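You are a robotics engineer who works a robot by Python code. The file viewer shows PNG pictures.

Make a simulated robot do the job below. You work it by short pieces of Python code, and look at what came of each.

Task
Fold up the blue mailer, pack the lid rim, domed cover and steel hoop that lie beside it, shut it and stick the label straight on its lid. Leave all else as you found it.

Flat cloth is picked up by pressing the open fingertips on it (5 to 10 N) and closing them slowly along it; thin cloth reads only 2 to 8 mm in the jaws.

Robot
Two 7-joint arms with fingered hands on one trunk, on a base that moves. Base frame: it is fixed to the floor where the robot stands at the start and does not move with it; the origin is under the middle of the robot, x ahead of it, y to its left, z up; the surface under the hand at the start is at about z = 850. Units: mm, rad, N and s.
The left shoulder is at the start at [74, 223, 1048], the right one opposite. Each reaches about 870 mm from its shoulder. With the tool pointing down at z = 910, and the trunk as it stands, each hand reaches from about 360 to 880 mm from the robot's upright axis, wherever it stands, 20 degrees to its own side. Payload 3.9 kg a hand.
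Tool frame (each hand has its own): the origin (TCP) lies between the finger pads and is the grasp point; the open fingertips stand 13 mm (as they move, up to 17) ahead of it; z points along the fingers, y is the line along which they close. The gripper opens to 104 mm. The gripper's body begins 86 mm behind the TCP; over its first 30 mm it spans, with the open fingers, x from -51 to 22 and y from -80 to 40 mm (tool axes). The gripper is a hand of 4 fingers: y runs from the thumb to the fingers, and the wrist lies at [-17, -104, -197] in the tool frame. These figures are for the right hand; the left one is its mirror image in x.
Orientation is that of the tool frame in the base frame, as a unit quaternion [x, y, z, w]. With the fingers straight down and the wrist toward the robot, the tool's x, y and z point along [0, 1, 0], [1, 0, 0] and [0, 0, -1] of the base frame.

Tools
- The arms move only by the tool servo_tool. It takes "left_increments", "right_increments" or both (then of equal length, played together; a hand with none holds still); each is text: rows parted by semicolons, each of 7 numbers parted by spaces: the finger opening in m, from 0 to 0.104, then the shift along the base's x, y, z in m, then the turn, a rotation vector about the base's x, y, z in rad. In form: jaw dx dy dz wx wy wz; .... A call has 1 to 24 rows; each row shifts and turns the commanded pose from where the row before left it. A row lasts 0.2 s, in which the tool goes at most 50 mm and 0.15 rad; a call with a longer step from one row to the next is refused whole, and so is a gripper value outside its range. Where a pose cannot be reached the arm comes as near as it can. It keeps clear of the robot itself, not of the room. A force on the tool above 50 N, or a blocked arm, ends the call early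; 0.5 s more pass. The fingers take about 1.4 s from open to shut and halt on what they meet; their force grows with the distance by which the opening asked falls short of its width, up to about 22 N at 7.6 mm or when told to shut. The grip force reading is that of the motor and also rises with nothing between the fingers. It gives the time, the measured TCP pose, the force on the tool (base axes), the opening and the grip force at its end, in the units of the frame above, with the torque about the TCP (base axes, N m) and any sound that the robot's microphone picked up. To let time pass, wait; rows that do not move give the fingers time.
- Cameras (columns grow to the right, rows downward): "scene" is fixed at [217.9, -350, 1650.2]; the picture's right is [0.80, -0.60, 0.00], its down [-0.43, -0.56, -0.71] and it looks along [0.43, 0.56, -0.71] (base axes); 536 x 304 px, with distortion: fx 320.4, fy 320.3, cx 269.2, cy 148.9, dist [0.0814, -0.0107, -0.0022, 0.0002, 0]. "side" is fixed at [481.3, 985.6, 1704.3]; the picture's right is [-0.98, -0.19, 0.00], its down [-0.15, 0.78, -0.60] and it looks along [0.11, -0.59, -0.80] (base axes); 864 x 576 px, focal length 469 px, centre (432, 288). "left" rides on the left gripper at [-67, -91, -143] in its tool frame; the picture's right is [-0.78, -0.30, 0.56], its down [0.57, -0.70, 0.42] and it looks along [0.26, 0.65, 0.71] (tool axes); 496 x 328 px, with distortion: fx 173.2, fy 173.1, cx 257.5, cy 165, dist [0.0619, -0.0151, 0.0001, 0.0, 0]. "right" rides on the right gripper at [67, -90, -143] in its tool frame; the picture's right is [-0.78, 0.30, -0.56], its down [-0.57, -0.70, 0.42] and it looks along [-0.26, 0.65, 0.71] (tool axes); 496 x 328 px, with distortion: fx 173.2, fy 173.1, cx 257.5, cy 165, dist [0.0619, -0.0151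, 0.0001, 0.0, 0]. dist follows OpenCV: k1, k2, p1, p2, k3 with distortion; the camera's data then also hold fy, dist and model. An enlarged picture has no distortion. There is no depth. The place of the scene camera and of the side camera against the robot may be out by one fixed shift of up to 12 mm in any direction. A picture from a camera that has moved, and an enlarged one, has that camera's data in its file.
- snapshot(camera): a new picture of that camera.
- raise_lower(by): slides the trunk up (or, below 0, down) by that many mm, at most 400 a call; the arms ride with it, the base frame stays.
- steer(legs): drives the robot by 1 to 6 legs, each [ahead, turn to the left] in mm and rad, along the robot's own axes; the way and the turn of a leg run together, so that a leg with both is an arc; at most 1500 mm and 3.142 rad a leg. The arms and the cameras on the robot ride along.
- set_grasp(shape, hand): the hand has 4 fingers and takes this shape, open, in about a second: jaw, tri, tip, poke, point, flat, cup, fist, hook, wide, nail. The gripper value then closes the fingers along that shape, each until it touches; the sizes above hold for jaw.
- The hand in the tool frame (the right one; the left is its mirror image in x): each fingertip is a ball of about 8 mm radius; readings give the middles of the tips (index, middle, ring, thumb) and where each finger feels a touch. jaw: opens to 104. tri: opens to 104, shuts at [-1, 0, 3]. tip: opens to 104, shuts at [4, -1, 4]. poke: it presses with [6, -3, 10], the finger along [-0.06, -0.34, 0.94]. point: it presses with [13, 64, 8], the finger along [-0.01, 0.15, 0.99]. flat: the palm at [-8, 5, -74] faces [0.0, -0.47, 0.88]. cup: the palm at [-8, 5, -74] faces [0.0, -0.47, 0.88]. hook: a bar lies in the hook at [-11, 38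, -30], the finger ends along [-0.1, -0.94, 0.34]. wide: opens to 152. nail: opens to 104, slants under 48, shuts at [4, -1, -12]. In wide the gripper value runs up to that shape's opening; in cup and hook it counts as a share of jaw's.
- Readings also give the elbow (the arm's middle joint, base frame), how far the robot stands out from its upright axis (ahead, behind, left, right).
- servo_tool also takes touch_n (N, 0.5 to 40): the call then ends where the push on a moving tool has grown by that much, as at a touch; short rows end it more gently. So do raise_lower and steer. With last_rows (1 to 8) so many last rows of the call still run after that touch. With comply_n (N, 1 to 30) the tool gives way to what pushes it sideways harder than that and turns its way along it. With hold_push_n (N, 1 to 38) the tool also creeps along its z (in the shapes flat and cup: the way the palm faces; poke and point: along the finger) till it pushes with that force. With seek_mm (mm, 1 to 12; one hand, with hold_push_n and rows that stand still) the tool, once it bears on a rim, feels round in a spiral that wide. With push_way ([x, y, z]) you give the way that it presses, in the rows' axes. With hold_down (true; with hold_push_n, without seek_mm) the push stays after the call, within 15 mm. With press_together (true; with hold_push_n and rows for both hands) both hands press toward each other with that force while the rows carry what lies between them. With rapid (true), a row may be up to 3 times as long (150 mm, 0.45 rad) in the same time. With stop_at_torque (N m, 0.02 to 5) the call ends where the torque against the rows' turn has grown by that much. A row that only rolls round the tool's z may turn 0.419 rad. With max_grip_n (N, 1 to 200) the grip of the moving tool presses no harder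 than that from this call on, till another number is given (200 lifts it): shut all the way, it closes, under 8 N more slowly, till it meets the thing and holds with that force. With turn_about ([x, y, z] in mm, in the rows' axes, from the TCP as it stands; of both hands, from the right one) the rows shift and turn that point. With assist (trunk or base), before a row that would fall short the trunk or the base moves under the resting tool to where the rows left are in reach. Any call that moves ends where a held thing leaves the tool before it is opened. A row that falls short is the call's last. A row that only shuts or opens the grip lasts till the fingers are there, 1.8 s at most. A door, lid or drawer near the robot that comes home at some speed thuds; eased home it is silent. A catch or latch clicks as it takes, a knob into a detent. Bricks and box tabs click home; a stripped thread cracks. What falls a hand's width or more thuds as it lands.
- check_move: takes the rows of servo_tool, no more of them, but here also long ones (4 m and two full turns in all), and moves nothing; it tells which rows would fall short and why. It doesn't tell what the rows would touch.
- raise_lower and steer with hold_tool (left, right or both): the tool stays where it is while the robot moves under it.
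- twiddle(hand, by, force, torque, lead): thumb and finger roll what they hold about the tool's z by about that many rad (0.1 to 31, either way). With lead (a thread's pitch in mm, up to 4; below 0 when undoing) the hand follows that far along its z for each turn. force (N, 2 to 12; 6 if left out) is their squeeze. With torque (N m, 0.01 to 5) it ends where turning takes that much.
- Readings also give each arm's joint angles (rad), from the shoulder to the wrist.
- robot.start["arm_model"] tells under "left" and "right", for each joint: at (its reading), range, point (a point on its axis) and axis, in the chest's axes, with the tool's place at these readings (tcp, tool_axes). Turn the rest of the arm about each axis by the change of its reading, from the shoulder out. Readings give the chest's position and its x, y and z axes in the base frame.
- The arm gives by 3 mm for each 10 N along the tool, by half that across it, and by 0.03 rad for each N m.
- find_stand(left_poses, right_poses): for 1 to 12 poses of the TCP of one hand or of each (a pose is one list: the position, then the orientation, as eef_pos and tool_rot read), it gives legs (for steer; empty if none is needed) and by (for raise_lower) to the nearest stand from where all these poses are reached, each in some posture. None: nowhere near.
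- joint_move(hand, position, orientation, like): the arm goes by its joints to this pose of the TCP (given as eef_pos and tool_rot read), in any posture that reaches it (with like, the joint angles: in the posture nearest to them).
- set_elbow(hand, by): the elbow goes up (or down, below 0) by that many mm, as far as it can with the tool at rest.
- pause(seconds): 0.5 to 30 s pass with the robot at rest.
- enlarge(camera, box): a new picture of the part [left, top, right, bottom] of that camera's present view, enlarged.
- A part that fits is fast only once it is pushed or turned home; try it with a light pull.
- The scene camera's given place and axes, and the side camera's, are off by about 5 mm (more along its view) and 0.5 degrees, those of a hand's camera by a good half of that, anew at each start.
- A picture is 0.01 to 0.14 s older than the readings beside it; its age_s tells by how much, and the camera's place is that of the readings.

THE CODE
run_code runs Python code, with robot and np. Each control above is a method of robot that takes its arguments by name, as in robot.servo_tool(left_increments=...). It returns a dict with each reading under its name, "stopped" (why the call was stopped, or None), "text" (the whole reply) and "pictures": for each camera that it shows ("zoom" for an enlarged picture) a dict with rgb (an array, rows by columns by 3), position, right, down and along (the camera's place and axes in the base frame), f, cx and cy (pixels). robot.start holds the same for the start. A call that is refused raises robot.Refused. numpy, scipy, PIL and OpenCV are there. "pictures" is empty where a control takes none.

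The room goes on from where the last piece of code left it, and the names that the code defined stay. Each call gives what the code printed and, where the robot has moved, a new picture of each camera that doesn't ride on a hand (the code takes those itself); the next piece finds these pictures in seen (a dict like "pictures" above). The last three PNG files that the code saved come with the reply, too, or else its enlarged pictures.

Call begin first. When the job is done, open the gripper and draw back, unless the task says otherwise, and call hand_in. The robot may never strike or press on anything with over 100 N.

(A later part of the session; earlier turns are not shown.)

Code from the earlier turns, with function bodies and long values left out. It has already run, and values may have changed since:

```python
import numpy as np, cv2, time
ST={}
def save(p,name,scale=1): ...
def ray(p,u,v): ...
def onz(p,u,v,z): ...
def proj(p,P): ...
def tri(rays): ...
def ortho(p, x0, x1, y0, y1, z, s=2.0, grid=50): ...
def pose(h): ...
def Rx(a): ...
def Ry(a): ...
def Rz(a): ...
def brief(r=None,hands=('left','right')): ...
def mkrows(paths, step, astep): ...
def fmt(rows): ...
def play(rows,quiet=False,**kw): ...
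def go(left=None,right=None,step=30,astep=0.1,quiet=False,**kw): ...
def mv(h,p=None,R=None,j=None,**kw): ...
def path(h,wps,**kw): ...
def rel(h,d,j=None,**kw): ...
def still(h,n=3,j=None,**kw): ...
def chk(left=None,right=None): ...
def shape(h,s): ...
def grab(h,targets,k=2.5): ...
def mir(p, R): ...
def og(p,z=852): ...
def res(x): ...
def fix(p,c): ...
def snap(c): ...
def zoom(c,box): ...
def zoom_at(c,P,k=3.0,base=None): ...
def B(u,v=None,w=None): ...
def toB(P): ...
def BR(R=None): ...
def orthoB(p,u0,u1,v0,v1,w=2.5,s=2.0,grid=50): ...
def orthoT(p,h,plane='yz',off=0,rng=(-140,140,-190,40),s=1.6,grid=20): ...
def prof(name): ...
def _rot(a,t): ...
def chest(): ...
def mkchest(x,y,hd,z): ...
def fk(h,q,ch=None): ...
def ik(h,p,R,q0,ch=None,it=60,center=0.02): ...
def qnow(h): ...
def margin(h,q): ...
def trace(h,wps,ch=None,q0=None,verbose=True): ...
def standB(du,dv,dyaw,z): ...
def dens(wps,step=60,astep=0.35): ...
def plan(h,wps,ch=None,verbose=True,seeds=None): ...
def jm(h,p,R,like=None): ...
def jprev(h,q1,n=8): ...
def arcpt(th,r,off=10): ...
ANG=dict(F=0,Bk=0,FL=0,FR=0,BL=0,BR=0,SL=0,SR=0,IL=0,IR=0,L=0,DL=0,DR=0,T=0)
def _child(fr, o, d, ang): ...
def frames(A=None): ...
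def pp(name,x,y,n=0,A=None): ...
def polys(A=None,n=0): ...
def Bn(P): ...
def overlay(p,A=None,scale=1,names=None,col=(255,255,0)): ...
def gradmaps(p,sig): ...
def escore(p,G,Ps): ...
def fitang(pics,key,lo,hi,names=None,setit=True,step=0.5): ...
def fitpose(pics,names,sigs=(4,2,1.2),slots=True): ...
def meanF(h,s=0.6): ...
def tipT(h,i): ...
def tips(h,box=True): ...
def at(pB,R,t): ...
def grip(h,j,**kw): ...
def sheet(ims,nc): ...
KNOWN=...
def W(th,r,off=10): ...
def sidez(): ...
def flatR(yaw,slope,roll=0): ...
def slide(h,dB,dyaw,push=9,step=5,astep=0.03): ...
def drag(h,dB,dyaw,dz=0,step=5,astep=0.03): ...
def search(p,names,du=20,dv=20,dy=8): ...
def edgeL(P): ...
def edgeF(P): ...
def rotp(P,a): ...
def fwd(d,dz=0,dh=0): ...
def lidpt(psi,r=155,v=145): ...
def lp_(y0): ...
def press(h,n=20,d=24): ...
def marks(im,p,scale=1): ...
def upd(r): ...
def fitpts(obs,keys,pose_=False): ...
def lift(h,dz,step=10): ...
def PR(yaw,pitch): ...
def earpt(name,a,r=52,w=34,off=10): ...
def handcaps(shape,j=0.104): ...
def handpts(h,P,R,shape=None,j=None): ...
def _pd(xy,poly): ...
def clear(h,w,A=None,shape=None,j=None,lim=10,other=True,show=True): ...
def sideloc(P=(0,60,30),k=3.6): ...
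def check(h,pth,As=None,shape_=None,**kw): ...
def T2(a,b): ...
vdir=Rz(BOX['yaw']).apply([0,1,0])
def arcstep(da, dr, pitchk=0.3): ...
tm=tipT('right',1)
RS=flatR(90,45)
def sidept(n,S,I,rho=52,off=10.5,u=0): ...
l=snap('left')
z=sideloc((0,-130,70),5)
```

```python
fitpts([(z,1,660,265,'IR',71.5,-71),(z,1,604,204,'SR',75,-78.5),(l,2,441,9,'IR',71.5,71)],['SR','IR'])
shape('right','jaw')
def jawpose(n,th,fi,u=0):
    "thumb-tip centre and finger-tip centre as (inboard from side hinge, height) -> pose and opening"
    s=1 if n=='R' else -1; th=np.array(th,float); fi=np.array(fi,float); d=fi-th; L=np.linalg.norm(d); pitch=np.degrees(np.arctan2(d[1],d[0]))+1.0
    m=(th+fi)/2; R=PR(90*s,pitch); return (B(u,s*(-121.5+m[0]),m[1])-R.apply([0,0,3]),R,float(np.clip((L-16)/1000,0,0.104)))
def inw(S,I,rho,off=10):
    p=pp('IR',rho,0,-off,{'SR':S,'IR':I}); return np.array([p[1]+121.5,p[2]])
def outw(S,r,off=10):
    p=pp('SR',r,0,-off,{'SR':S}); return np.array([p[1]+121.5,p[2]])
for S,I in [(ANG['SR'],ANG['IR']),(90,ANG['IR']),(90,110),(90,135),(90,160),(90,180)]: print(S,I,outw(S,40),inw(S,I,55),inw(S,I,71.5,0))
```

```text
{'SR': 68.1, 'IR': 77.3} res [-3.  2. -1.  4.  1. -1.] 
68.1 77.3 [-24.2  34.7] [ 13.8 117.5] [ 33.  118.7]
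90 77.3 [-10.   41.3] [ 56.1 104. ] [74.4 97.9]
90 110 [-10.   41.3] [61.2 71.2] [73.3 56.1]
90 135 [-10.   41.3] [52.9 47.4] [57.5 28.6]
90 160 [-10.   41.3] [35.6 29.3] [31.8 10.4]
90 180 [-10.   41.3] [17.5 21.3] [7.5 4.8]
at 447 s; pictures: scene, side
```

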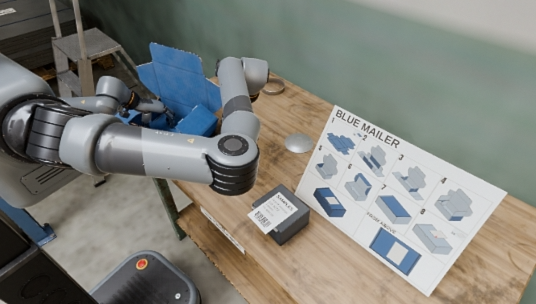

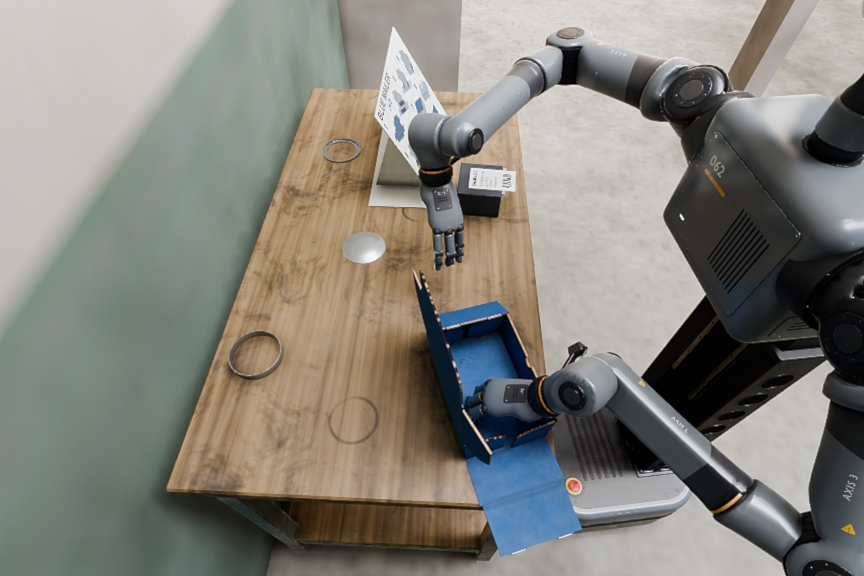

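```python
def rollpath(n,u=-4):
    W_=[((-75,75),(15,150)),((-40,52),(50,127)),((-10,50),(76,122)),((-10,50),(60,103)),((-10,48),(64,86)),((-10,46),(64,70)),((-10,43),(61,57)),((-10,40),(54,45)),((-10,36),(45,35)),((-10,32),(35,29)),((-10,28),(25,25))]
    As_=[(68,77),(68,77),(90,77),(90,78),(90,95),(90,110),(90,122),(90,135),(90,148),(90,160),(90,172)]
    return [jawpose(n,a,b,u) for a,b in W_],[{'S'+n:a,'I'+n:b} for a,b in As_]
pC,As=rollpath('R')
print([round(w[2],3) for w in pC])
check('right',pC,As,lim=8); plan('right',pC)
```

```text
[0.101, 0.101, 0.096, 0.072, 0.067, 0.062, 0.056, 0.048, 0.039, 0.029, 0.019]
     clear
     IR/index_tip:6 IR/index:7
     SR/thumb_tip:1 FR/thumb_tip:4
     IR/middle_tip:-1 IR/index_tip:-1 SR/thumb_tip:0 IR/ring_tip:2 FR/thumb_tip:4
     IR/middle_tip:-1 SR/thumb_tip:0 IR/index_tip:0 IR/ring_tip:3 FR/thumb_tip:4
     IR/middle_tip:-1 SR/thumb_tip:0 IR/index_tip:0 FR/thumb_tip:3 IR/ring_tip:3
     IR/middle_tip:-1 IR/index_tip:-1 SR/thumb_tip:0 IR/ring_tip:2 FR/thumb_tip:3
     IR/index_tip:-2 IR/middle_tip:-1 SR/thumb_tip:1 IR/ring_tip:1 FR/thumb_tip:3
     IR/index_tip:-2 IR/middle_tip:-1 SR/thumb_tip:1 IR/ring_tip:1 FR/thumb_tip:3 SR/thumb:7
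     IR/middle_tip:-1 IR/index_tip:-1 IR/ring_tip:0 SR/thumb_tip:1 FR/thumb_tip:3 SR/thumb:6
     IR/middle_tip:0 IR/index_tip:0 SR/thumb_tip:1 IR/ring_tip:1 FR/thumb_tip:3 SR/thumb:6
every row is in reach
  right err 0 margin 0.59 jump 0.15 q0 [0.43, 0.85, -0.47, 1.65, 2.27, -1.28, -1.41] q1 [0.66, 0.79, -0.9, 1.88, 1.4, -1.19, -0.78] elbow [-328. -433.  243.] [-272. -411.  256.]
at 447 s; pictures: scene, side
```

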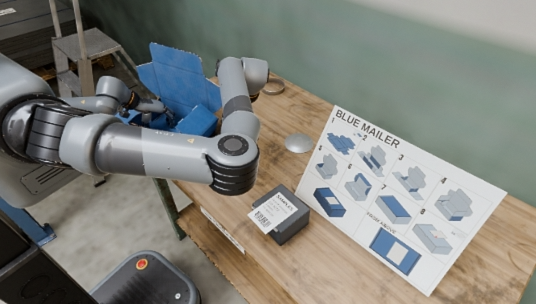

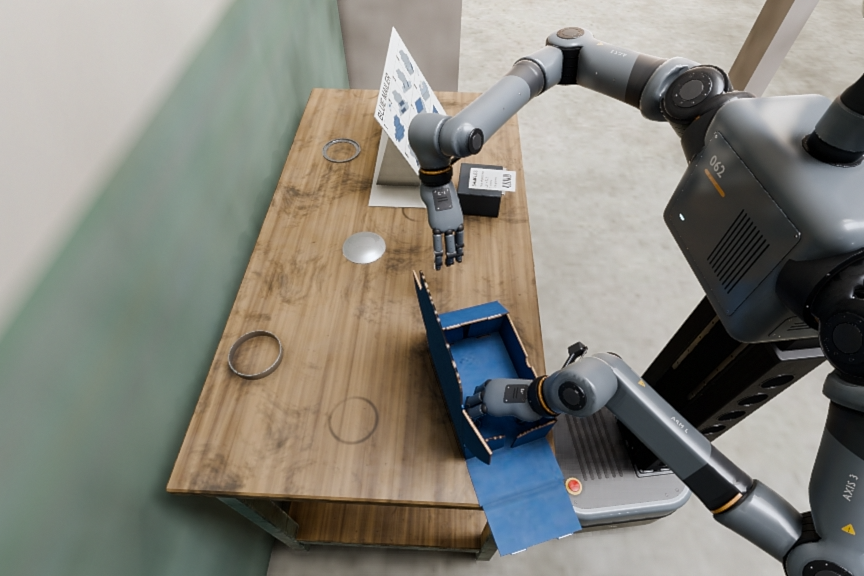

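```python
def xz(h,n):
    s=1 if n=='R' else -1; T=tips(h); return np.stack([s*T[:,1]+121.5,T[:,2]],1).round(0).tolist()
mv('right',*pC[0],step=15,astep=0.06); path('right',pC[1:3],step=6,astep=0.05); print(meanF('right'),xz('right','R'))
path('right',pC[3:6],step=5,astep=0.05); print(meanF('right'),xz('right','R'))
l=snap('left'); save(l,'c.png',2); z=sideloc((0,-110,70),5); save(z,'a.png'); save(snap('right'),'b.png',2)
```

```text
right pos [521.5 446.2 965.4] F [-0.4, -0.4, 0.1] T [0.02, -0.02, 0.02] w 94.9 gf 0.1
  right pos [494.9 502.  939.5] F [1.8, -1.2, 0.8] T [-0.08, -0.05, 0.03] w 94.1 gf 0.0
(array([ 0.1, -1.2,  0.6]), [None, None, None, [-0.2, -51.0, 7.4]]) [[73.0, 121.0], [75.0, 122.0], [71.0, 125.0], [-12.0, 49.0]]
  right pos [495.2 498.3 912.3] F [-0.4, -1.3, 1.5] T [-0.02, 0.05, 0.01] w 79.4 gf 4.7
(array([-0.1, -0.3,  0.4]), [[10.5, 41.9, 9.9], None, None, [-0.7, -33.4, 5.6]]) [[70.0, 72.0], [72.0, 72.0], [67.0, 75.0], [-11.0, 46.0]]
at 458 s; pictures: scene, side, c.png, a.png, b.png
```

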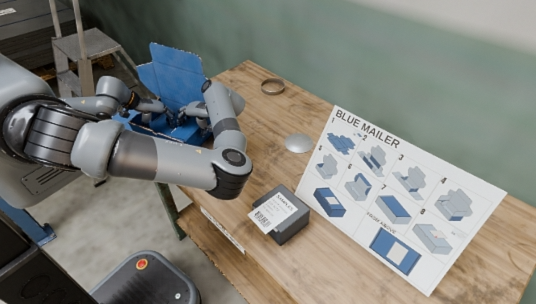

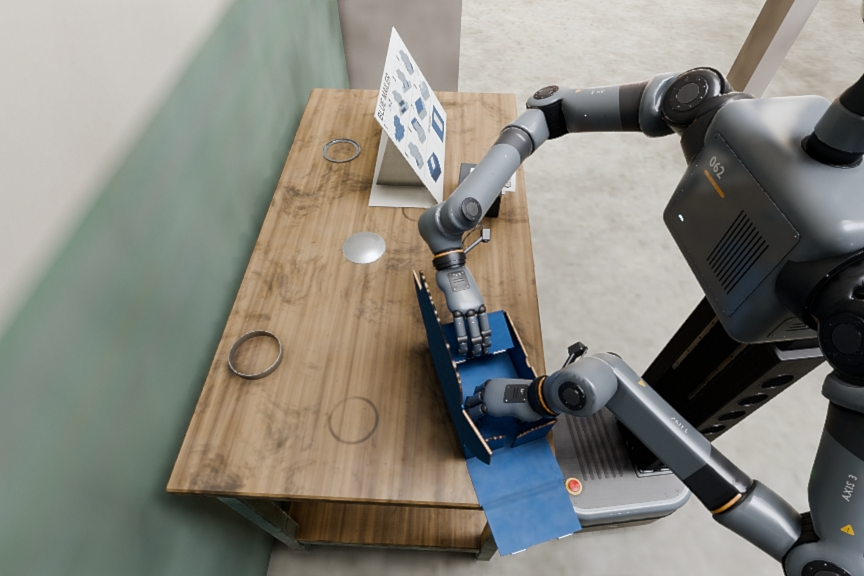

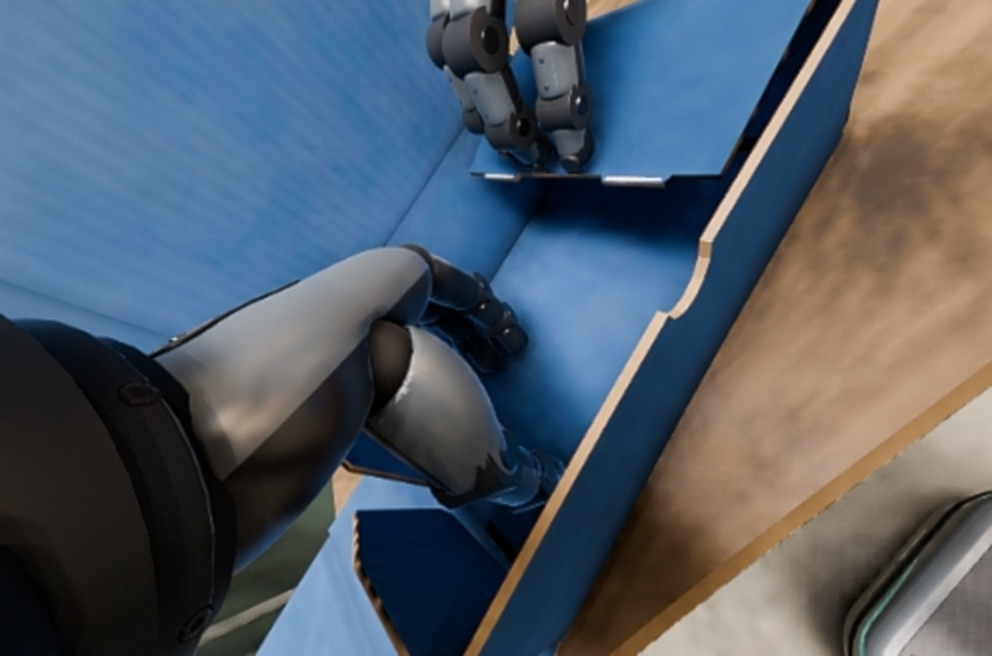

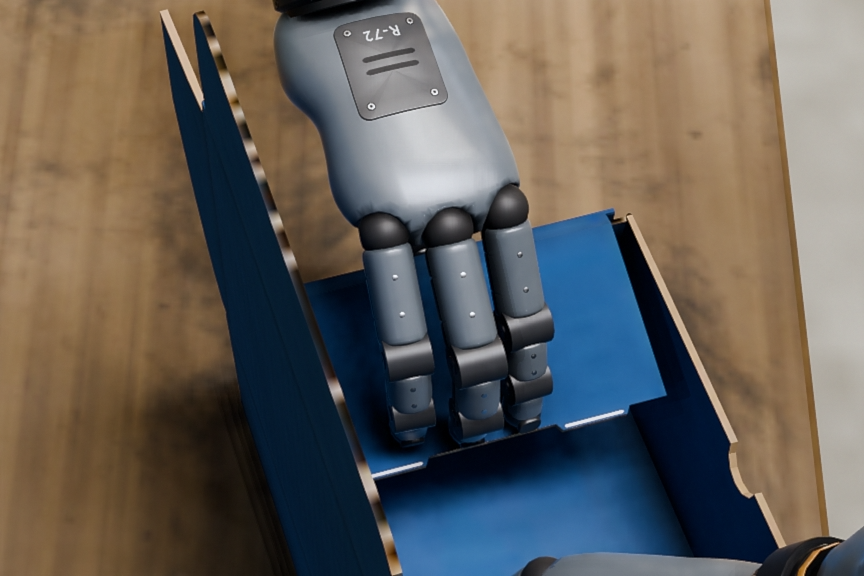

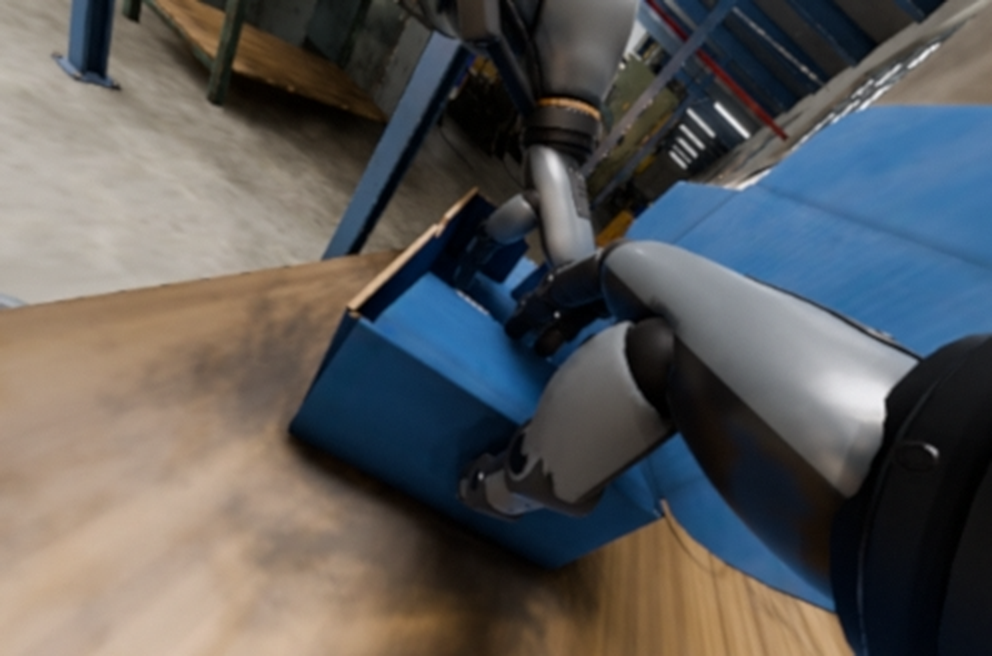

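```python
r=grip('right',0.05); brief(r,['right']); print(meanF('right'),xz('right','R'))
w=pC[6]; mv('right',w[0],w[1],0.045,step=3,astep=0.04); print(meanF('right'),xz('right','R'),ST['right_grip_width'],ST['right_finger_force'])
l=snap('left'); save(l,'c.png',2)
```

```text
right pos [496.  498.5 912.1] F [0.5, -1.6, 0.0] T [0.04, 0.02, -0.02] w 65.7 gf 5.1
(array([-0.4, -2.6,  0. ]), [[10.8, 36.4, 10.3], [-10.3, 40.8, 13.4], None, [-0.6, -31.2, 5.8]]) [[65.0, 72.0], [66.0, 71.0], [60.0, 74.0], [-9.0, 46.0]]
  right pos [495.6 497.2 906.2] F [1.5, -3.2, 2.9] T [-0.06, -0.02, 0.01] w 57.4 gf 6.8
(array([ 0. , -5.3,  2.6]), [[9.1, 30.2, 8.5], [-13.9, 33.1, 12.0], None, [0.1, -27.3, 3.6]]) [[57.0, 59.0], [58.0, 59.0], [55.0, 63.0], [-9.0, 45.0]] 52.0 11.6
at 461 s; pictures: scene, side, c.png
```

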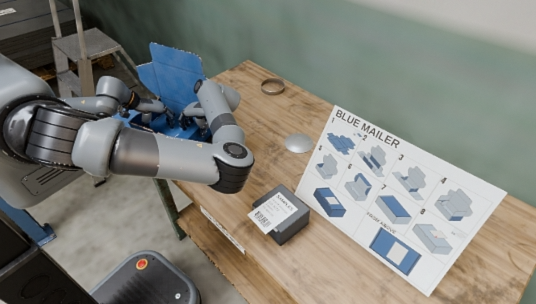

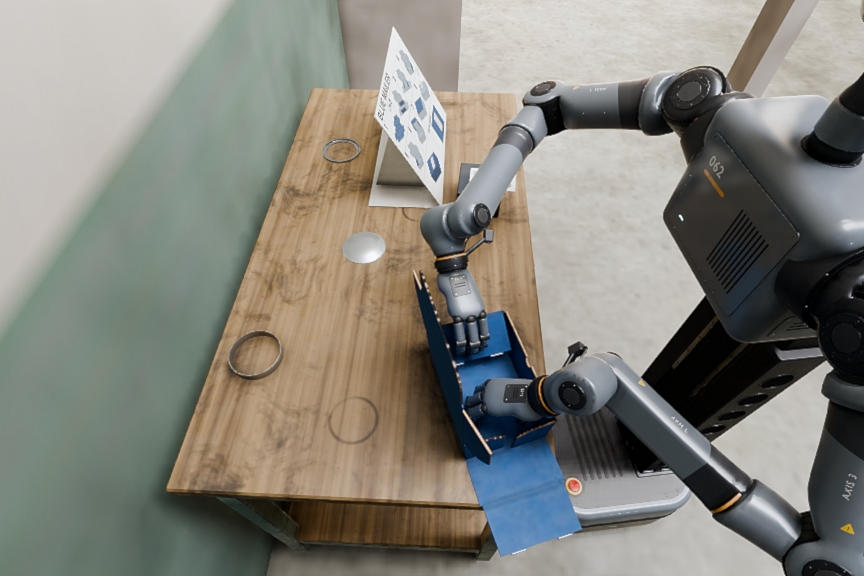

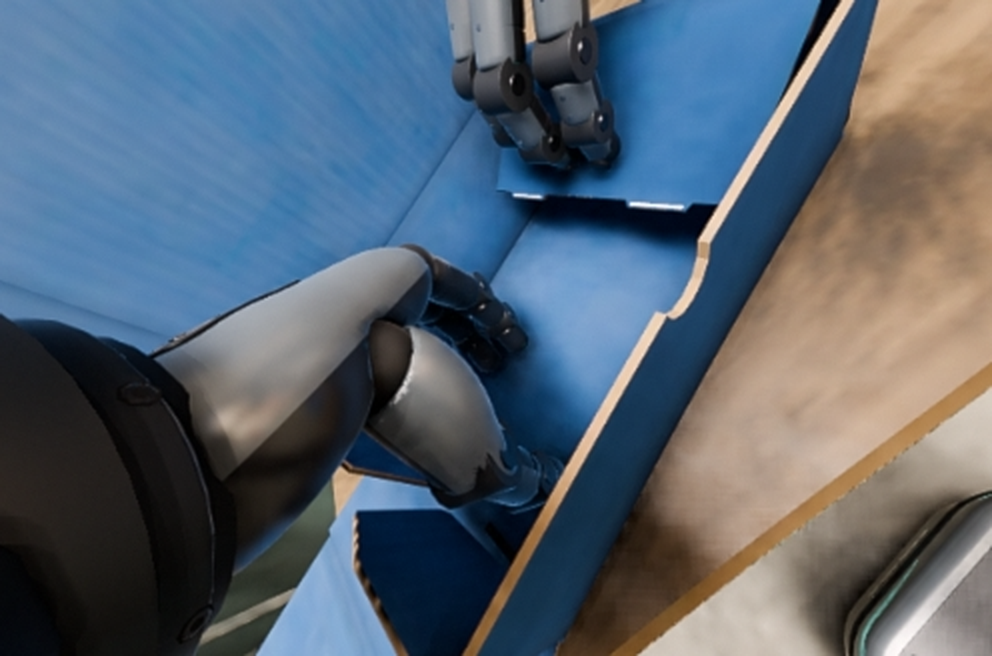

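```python
for w in pC[7:]:
    r=mv('right',w[0]-vdir*2.5,w[1],w[2]-0.004,step=3,astep=0.04); print(meanF('right',0.8)[0],xz('right','R'),ST['right_grip_width'],ST['right_finger_force'])
    if r.get('stopped'): break
l=zoom_at('left',B(0,-110,30),2); save(l,'c.png',2); z=sideloc((0,-110,50),6); save(z,'a.png')
```

```text
right pos [498.2 494.5 896.5] F [1.4, -2.9, 3.8] T [-0.03, -0.04, 0.01] w 46.7 gf 6.1
[-0.  -5.   4.6] [[53.0, 43.0], [54.0, 44.0], [49.0, 47.0], [-10.0, 38.0]] 46.7 5.5
  right pos [502.4 487.3 890.7] F [4.1, -6.2, 6.2] T [-0.05, -0.02, -0.05] w 34.4 gf 4.4
[ 0.4 -1.6  2.5] [[43.0, 34.0], [44.0, 33.0], [41.0, 36.0], [-9.0, 34.0]] 36.1 4.8
  right pos [503.2 482.6 885.1] F [3.3, -4.8, 3.8] T [-0.02, 0.02, -0.08] w 26.9 gf 12.8
[ 0.8 -4.4  4.3] [[32.0, 30.0], [35.0, 30.0], [32.0, 33.0], [-8.0, 33.0]] 26.3 3.9
  right pos [504.  480.9 882.8] F [-0.7, 1.4, 9.3] T [0.17, 0.07, 0.06] w 24.1 gf 21.6
[-1.2  1.1  8.9] [[26.0, 28.0], [27.0, 28.0], [26.0, 31.0], [-9.0, 31.0]] 23.2 21.9
at 469 s; pictures: scene, side, c.png, a.png
```

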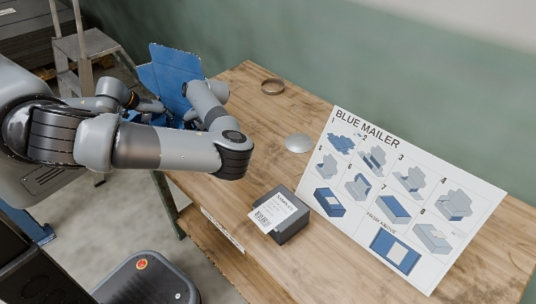

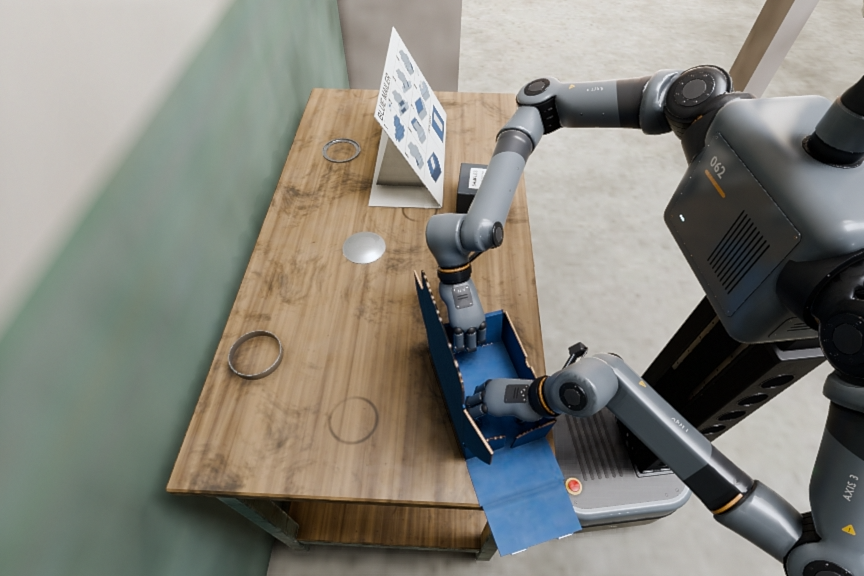

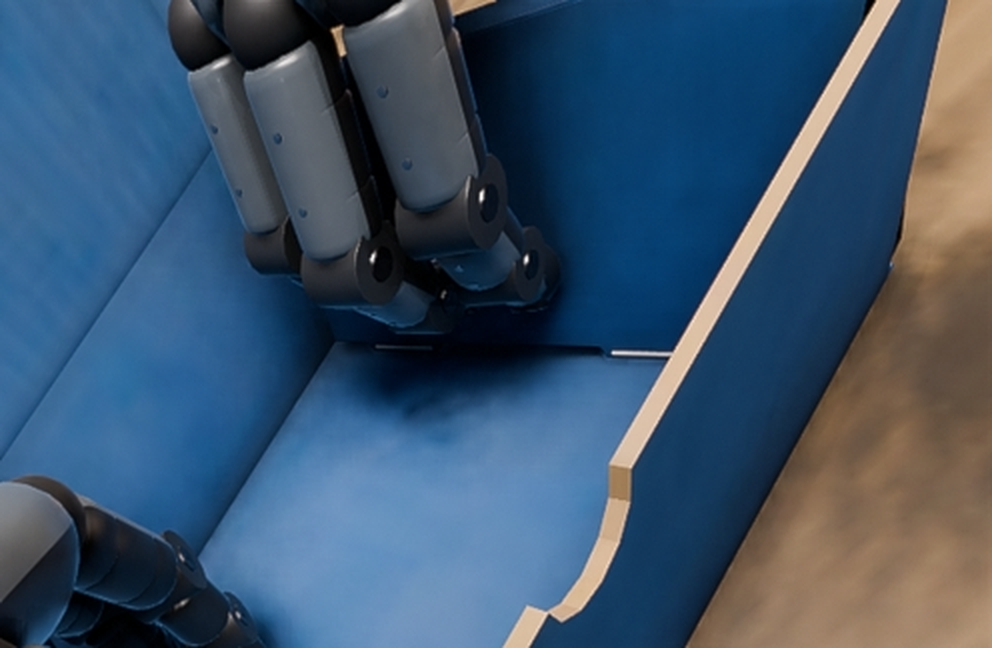

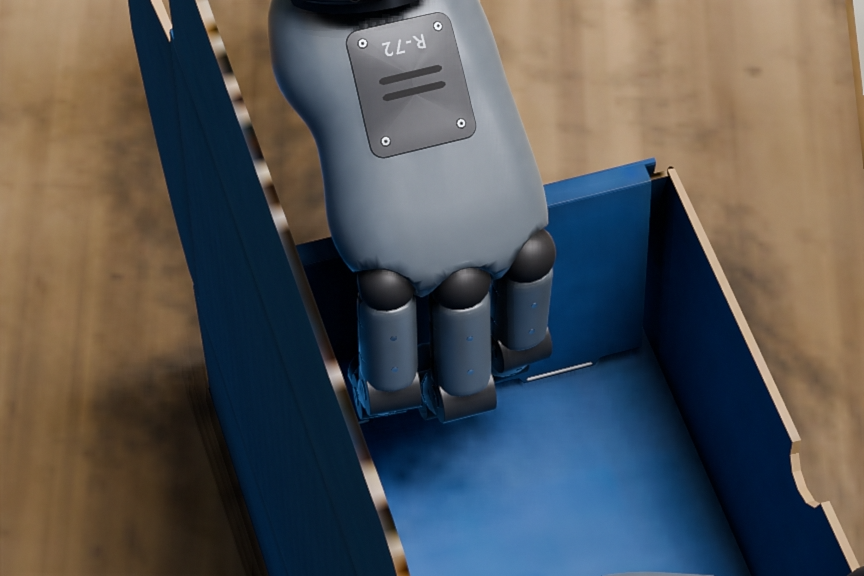

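```python
def rep(h,n): 
    F,t=meanF(h,0.6); print(F,xz(h,n),ST[h+'_grip_width'],ST[h+'_finger_force'],{k:v for k,v in ST.items() if 'sound' in k or 'heard' in k})
r=rel('right',np.array([0,0,3.5])-vdir*1,j=0.0,step=1.2); rep('right','R')
r=still('right',4,j=0.0); print(r['text'][-600:]); rep('right','R')
l=zoom_at('left',B(0,-110,30),2); save(l,'c.png',2)
```

```text
right pos [505.  479.7 884.3] F [0.4, 2.3, 2.4] T [0.1, 0.13, 0.05] w 21.8 gf 21.8
[0.2 0.9 2.9] [[22.0, 29.0], [24.0, 30.0], [23.0, 34.0], [-9.0, 32.0]] 20.0 21.8 {}
  right pos [505.3 479.2 884.3] F [-0.9, 0.0, 3.0] T [0.07, 0.07, 0.08] w 19.7 gf 22.0
: [[8.2, 17.1, 3.3], [-11.4, 18.2, 3.0], [-31.1, 17.3, -1.5], [-0.7, -13.8, 2.2]]
right_touch: [[8.2, 13.6, 4.5], [-11.6, 13.2, 4.6], [-31.6, 12.1, 0.7], [-1.1, -7.9, 0.2]]
right_joint angles: [0.873, 0.923, -1.14, 1.895, 1.571, -1.002, -0.77]
right_elbow: [426.5, 89.2, 1161.8]
right joints allow a turn about the tool's z of: [2.443, -2.793]
trunk travel left (down, up): [-710.0, 230.0]
robot x, y, heading: [34.5, 389.2, 0.296]
stands out: [557.0, 237.0, 487.0, 474.0]
chest position: [32.3, 394.6, 1257.4]
chest axes: [[0.9559, 0.2938, 0.0022], [-0.2938, 0.9559, 0.0005], [-0.002, -0.0011, 1.0]]
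[0.3 0.  2.8] [[21.0, 28.0], [21.0, 29.0], [20.0, 32.0], [-9.0, 31.0]] 19.5 21.8 {}
at 473 s; pictures: scene, side, c.png
```

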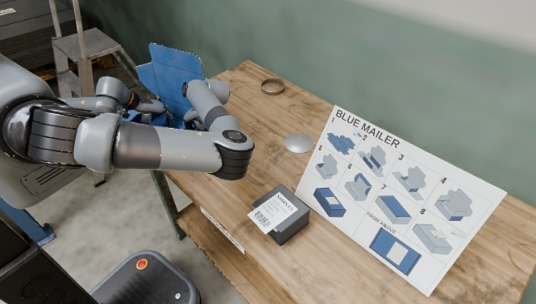

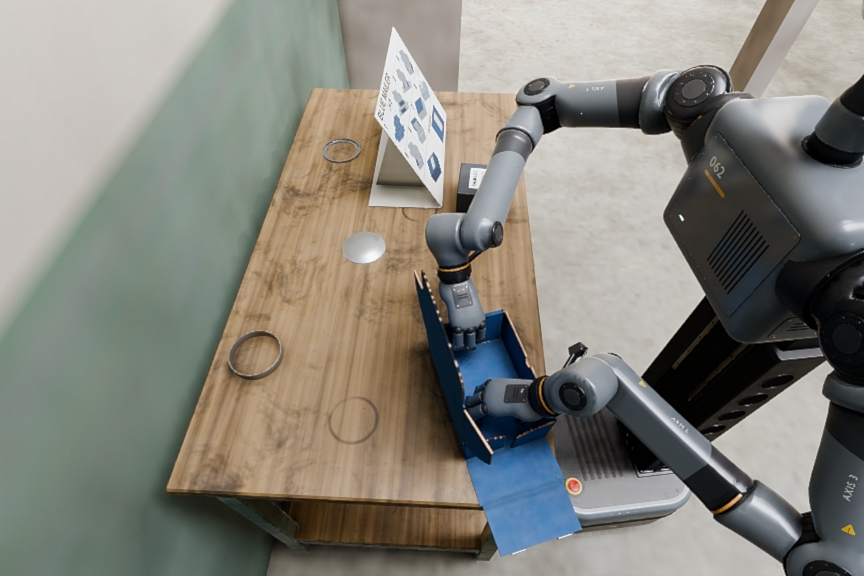

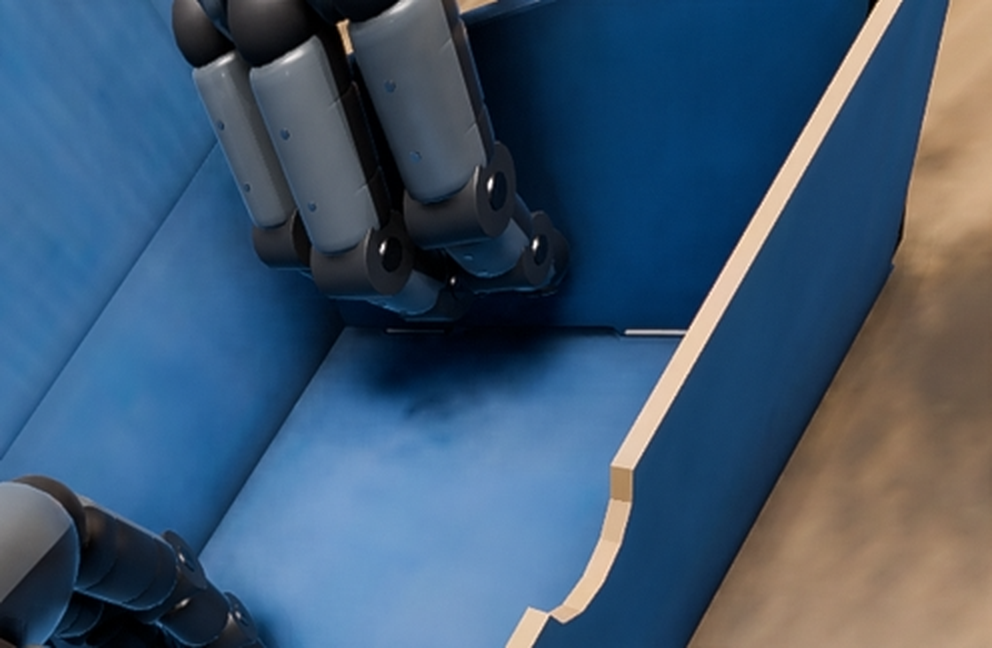

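```python
r=rel('right',np.array([0,0,2.0])-vdir*1.5,j=0.0,step=0.8); rep('right','R')
for i in range(3):
    r=upd(robot.pause(seconds=1.5)); brief(r,['right']); print(xz('right','R'))
l=zoom_at('left',B(0,-110,10),3); save(l,'c.png',2)
```

```text
right pos [506.2 477.2 884. ] F [-1.2, 0.1, 0.5] T [-0.01, 0.13, 0.09] w 15.9 gf 22.3
[-0.5  0.7  0.9] [[17.0, 29.0], [17.0, 30.0], [18.0, 34.0], [-9.0, 32.0]] 14.9 22.2 {}
  right pos [507.4 475.5 883.4] F [0.7, -3.4, 0.3] T [0.03, 0.04, 0.02] w 12.3 gf 22.1
[[13.0, 29.0], [12.0, 30.0], [13.0, 34.0], [-9.0, 31.0]]
  right pos [507.8 477.5 884. ] F [0.3, -2.8, 1.0] T [-0.01, 0.0, 0.03] w 7.9 gf 22.1
[[13.0, 30.0], [13.0, 30.0], [14.0, 34.0], [-7.0, 32.0]]
  right pos [507.8 477.5 884. ] F [-0.6, -2.6, 2.6] T [0.0, -0.01, 0.06] w 7.9 gf 22.4
[[13.0, 30.0], [13.0, 30.0], [14.0, 34.0], [-7.0, 32.0]]
at 479 s; pictures: scene, side, c.png
```

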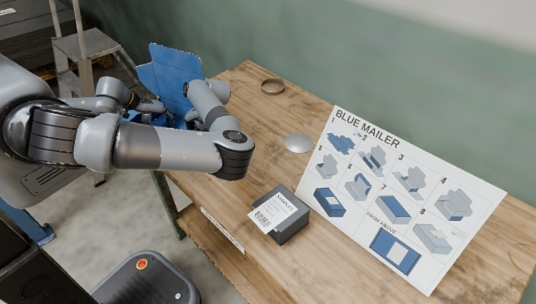

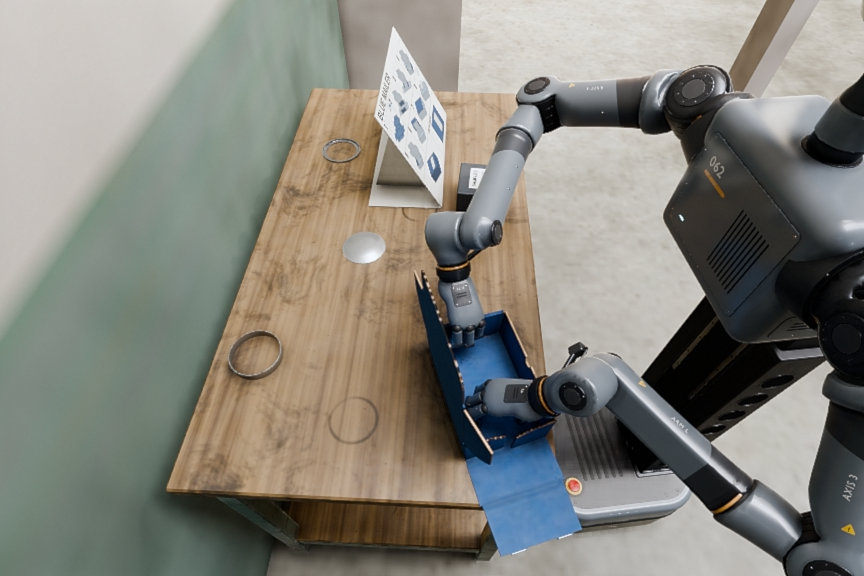

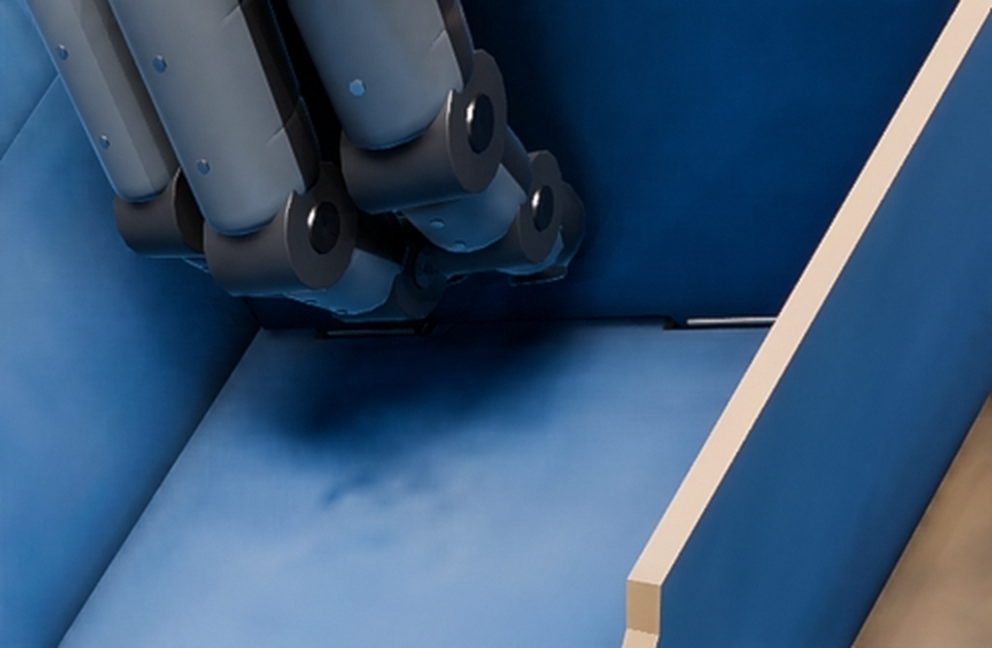

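```python
r=grip('right',0.04); brief(r,['right']); upd(robot.pause(seconds=1)); print(meanF('right'))
mv('right',pose('right')[0]+[0,0,85],step=15); upd(robot.pause(seconds=0.5))
ANG.update(SR=90,IR=180)
l=zoom_at('left',B(0,-110,20),2.4); save(l,'c.png',2); z=sideloc((0,-110,40),6); save(z,'a.png'); save(overlay(z),'b.png')
```

```text
right pos [506.6 475.2 884.4] F [0.8, 0.1, -0.5] T [0.01, -0.01, -0.02] w 40.7 gf 0.1
(array([ 0.2, -0.1,  0.1]), None)
  right pos [505.7 475.2 969.4] F [-0.1, -0.5, 0.2] T [-0.01, -0.01, 0.02] w 41.0 gf 0.1
at 484 s; pictures: scene, side, c.png, a.png, b.png
```

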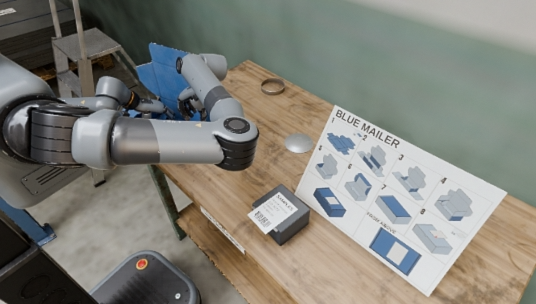

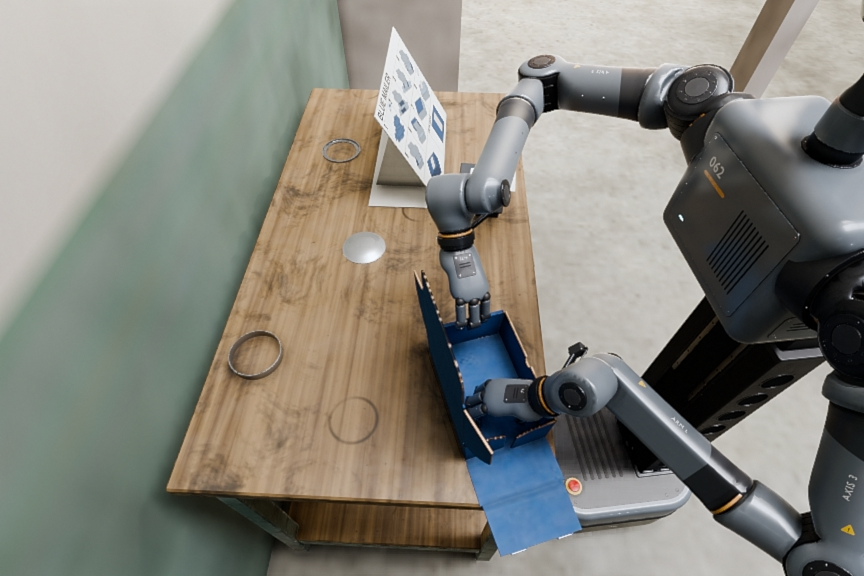

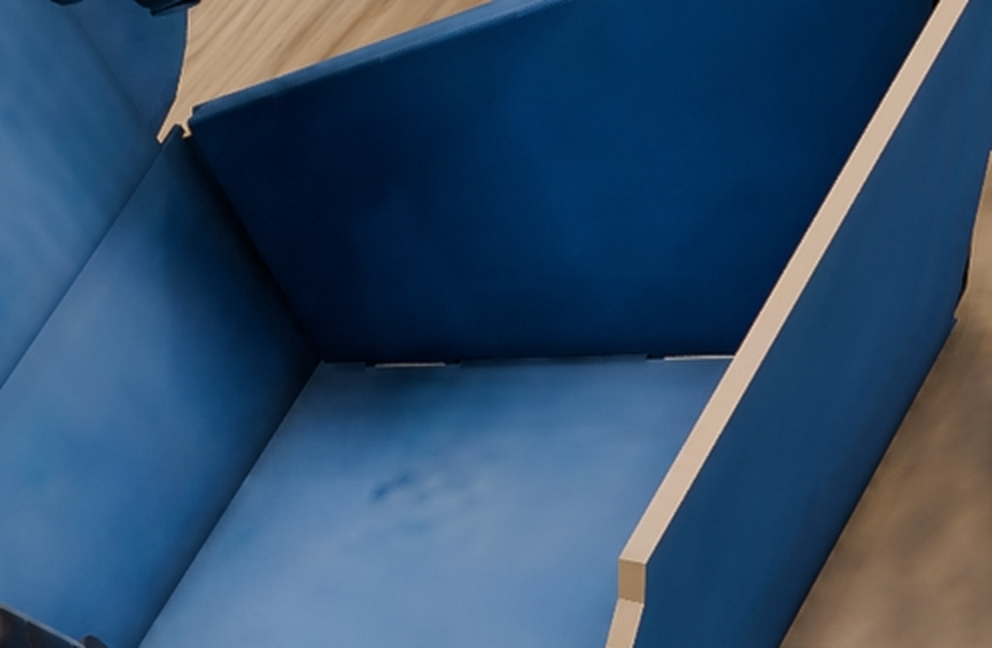

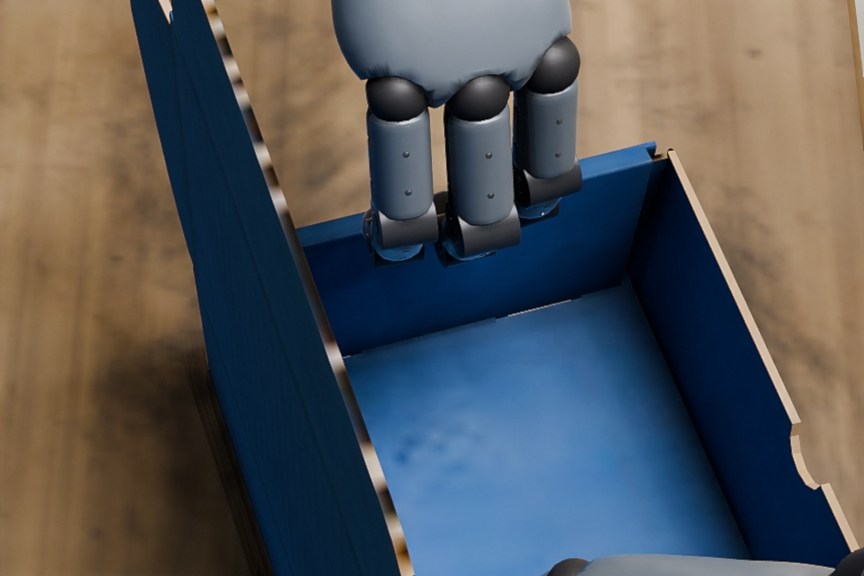

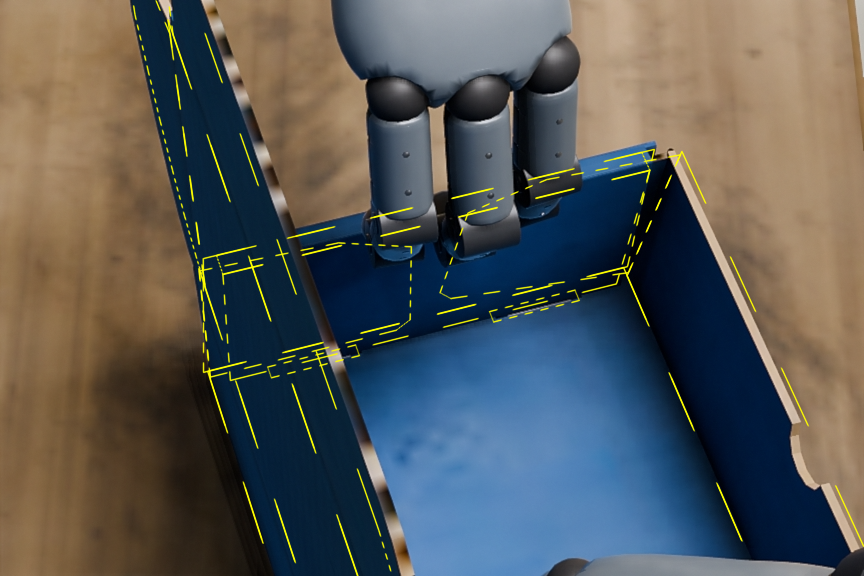

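```python
print([k for k in ST if k not in KNOWN])
SEEN=set()
def upd(r):
    for k in [k for k in ST if k.endswith('_touch') or 'still pressing' in k]: del ST[k]
    for k,v in r.items():
        if k not in('pictures','text'): ST[k]=v
    for ln in r.get('text','').split('\n'):
        if any(s in ln.lower() for s in('sound','click','thud','heard','crack','tear','rip ')) and 'grip' not in ln.split(':')[0]: print('   !!',ln)
    return r
ANG.update(F=86,Bk=88.5,FR=90,BR=90)
lift('left',25)
pl=[(B(-12,55,130),BR(Rz(-35)),0.06),(B(-30,230,150),BR(Rz(-60)),0.06)]
if check('left',pl): path('left',pl,step=25)
pr=[(B(-12,-70,125),BR(Rz(50)),0.06),(B(-12,-50,110),BR(Rz(30)),0.06),(B(-12,-50,28),BR(Rz(30)),0.06)]
if check('right',pr): path('right',pr,step=20); press('right',22)
shape('left','point'); upd(robot.pause(seconds=0.6)); tq=tipT('left',0)
z=sideloc((0,40,60),3.2); fitpose(z,['SL','IL','F'],sigs=(2,1.2)); save(overlay(z),'a.png')
RD=PR(-62,30)
pD=[at((20,200,150),RD,tq),at((35,160,150),RD,tq),at((70,163,150),RD,tq),at((104,160,148),RD,tq)]
check('left',pD,[{},{},{'DL':3,'L':-4},{'DL':-21,'L':-10}])
```

```text
['stopped in row 6 (right hand)', 'left hand out of reach, approached as far as the arm can', 'stopped in row 3 (right hand)', 'stopped in row 5 (right hand)', 'stopped in row 6 (left hand)', 'stopped in row 8 (right hand)', 'stopped in row 5 (left hand)']
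     clear
     clear
every row is in reach
  left pos [326.2 778.4 998.4] F [0.4, -0.1, 0.6] T [0.01, 0.01, 0.01] w 58.9 gf 0.1
     clear
     clear
     clear
every row is in reach
  right pos [468.4 533.6 880.8] F [-0.5, -0.3, -0.4] T [0.0, 0.03, 0.03] w 58.1 gf 0.1
   !! heard: click, click
  right pos [467.1 537.7 865.3] F [-0.9, -1.8, 23.1] T [-0.15, 0.23, 0.02] w 61.0 gf 0.1
[[15.0, -21.0, 11.0], [26.0, -39.0, 11.0], [37.0, -57.0, 15.0], [-47.0, -67.0, 11.0]]
box [456.6 584.6 850.7] yaw 26.63 shift [-0.2 -1.1] 0.04
     clear
     clear
     DL/index_tip:2 DL/index:7
     DL/index_tip:-3 DL/index:7
every row is in reach
at 498 s; pictures: scene, side, a.png
```

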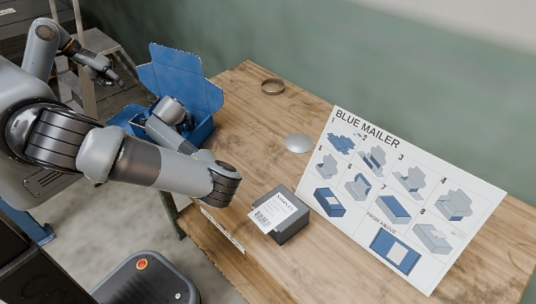

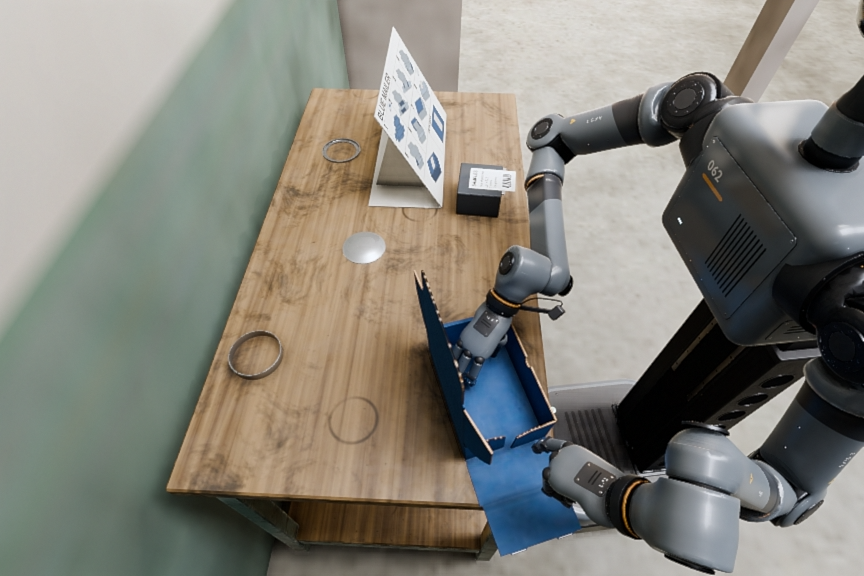

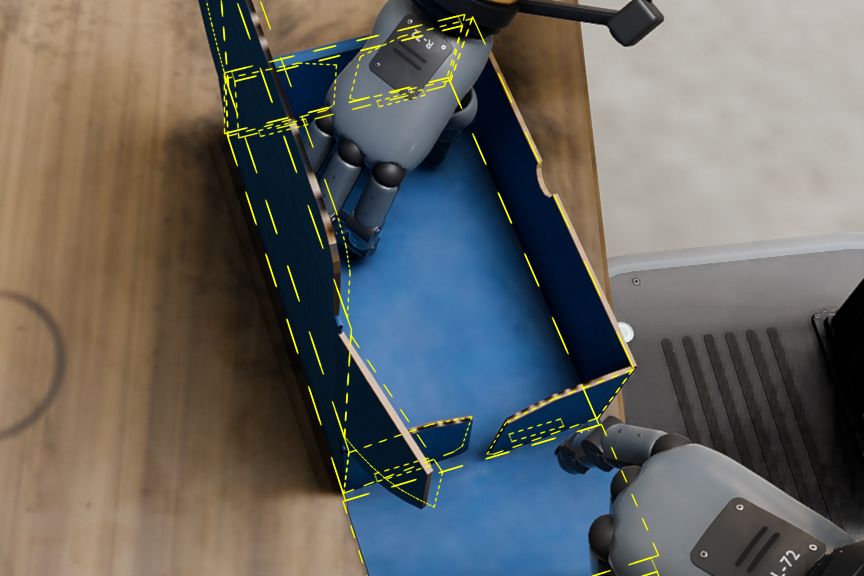

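```python
print(ST.get('heard'))
mv('left',*pD[0],step=20); upd(robot.pause(seconds=0.5))
l=snap('left'); save(l,'a.png',2)
z=zoom_at('side',B(0,-114,5),12); save(z,'b.png')
r_=zoom_at('right',B(-20,-114,10),1.5); save(r_,'c.png',2)
```

```text
click, click
  left pos [350.2 813.4 967.1] F [0.0, -1.1, -0.1] T [-0.04, 0.01, 0.02] w 95.8 gf 0.0
at 501 s; pictures: scene, side, a.png, b.png, c.png
```

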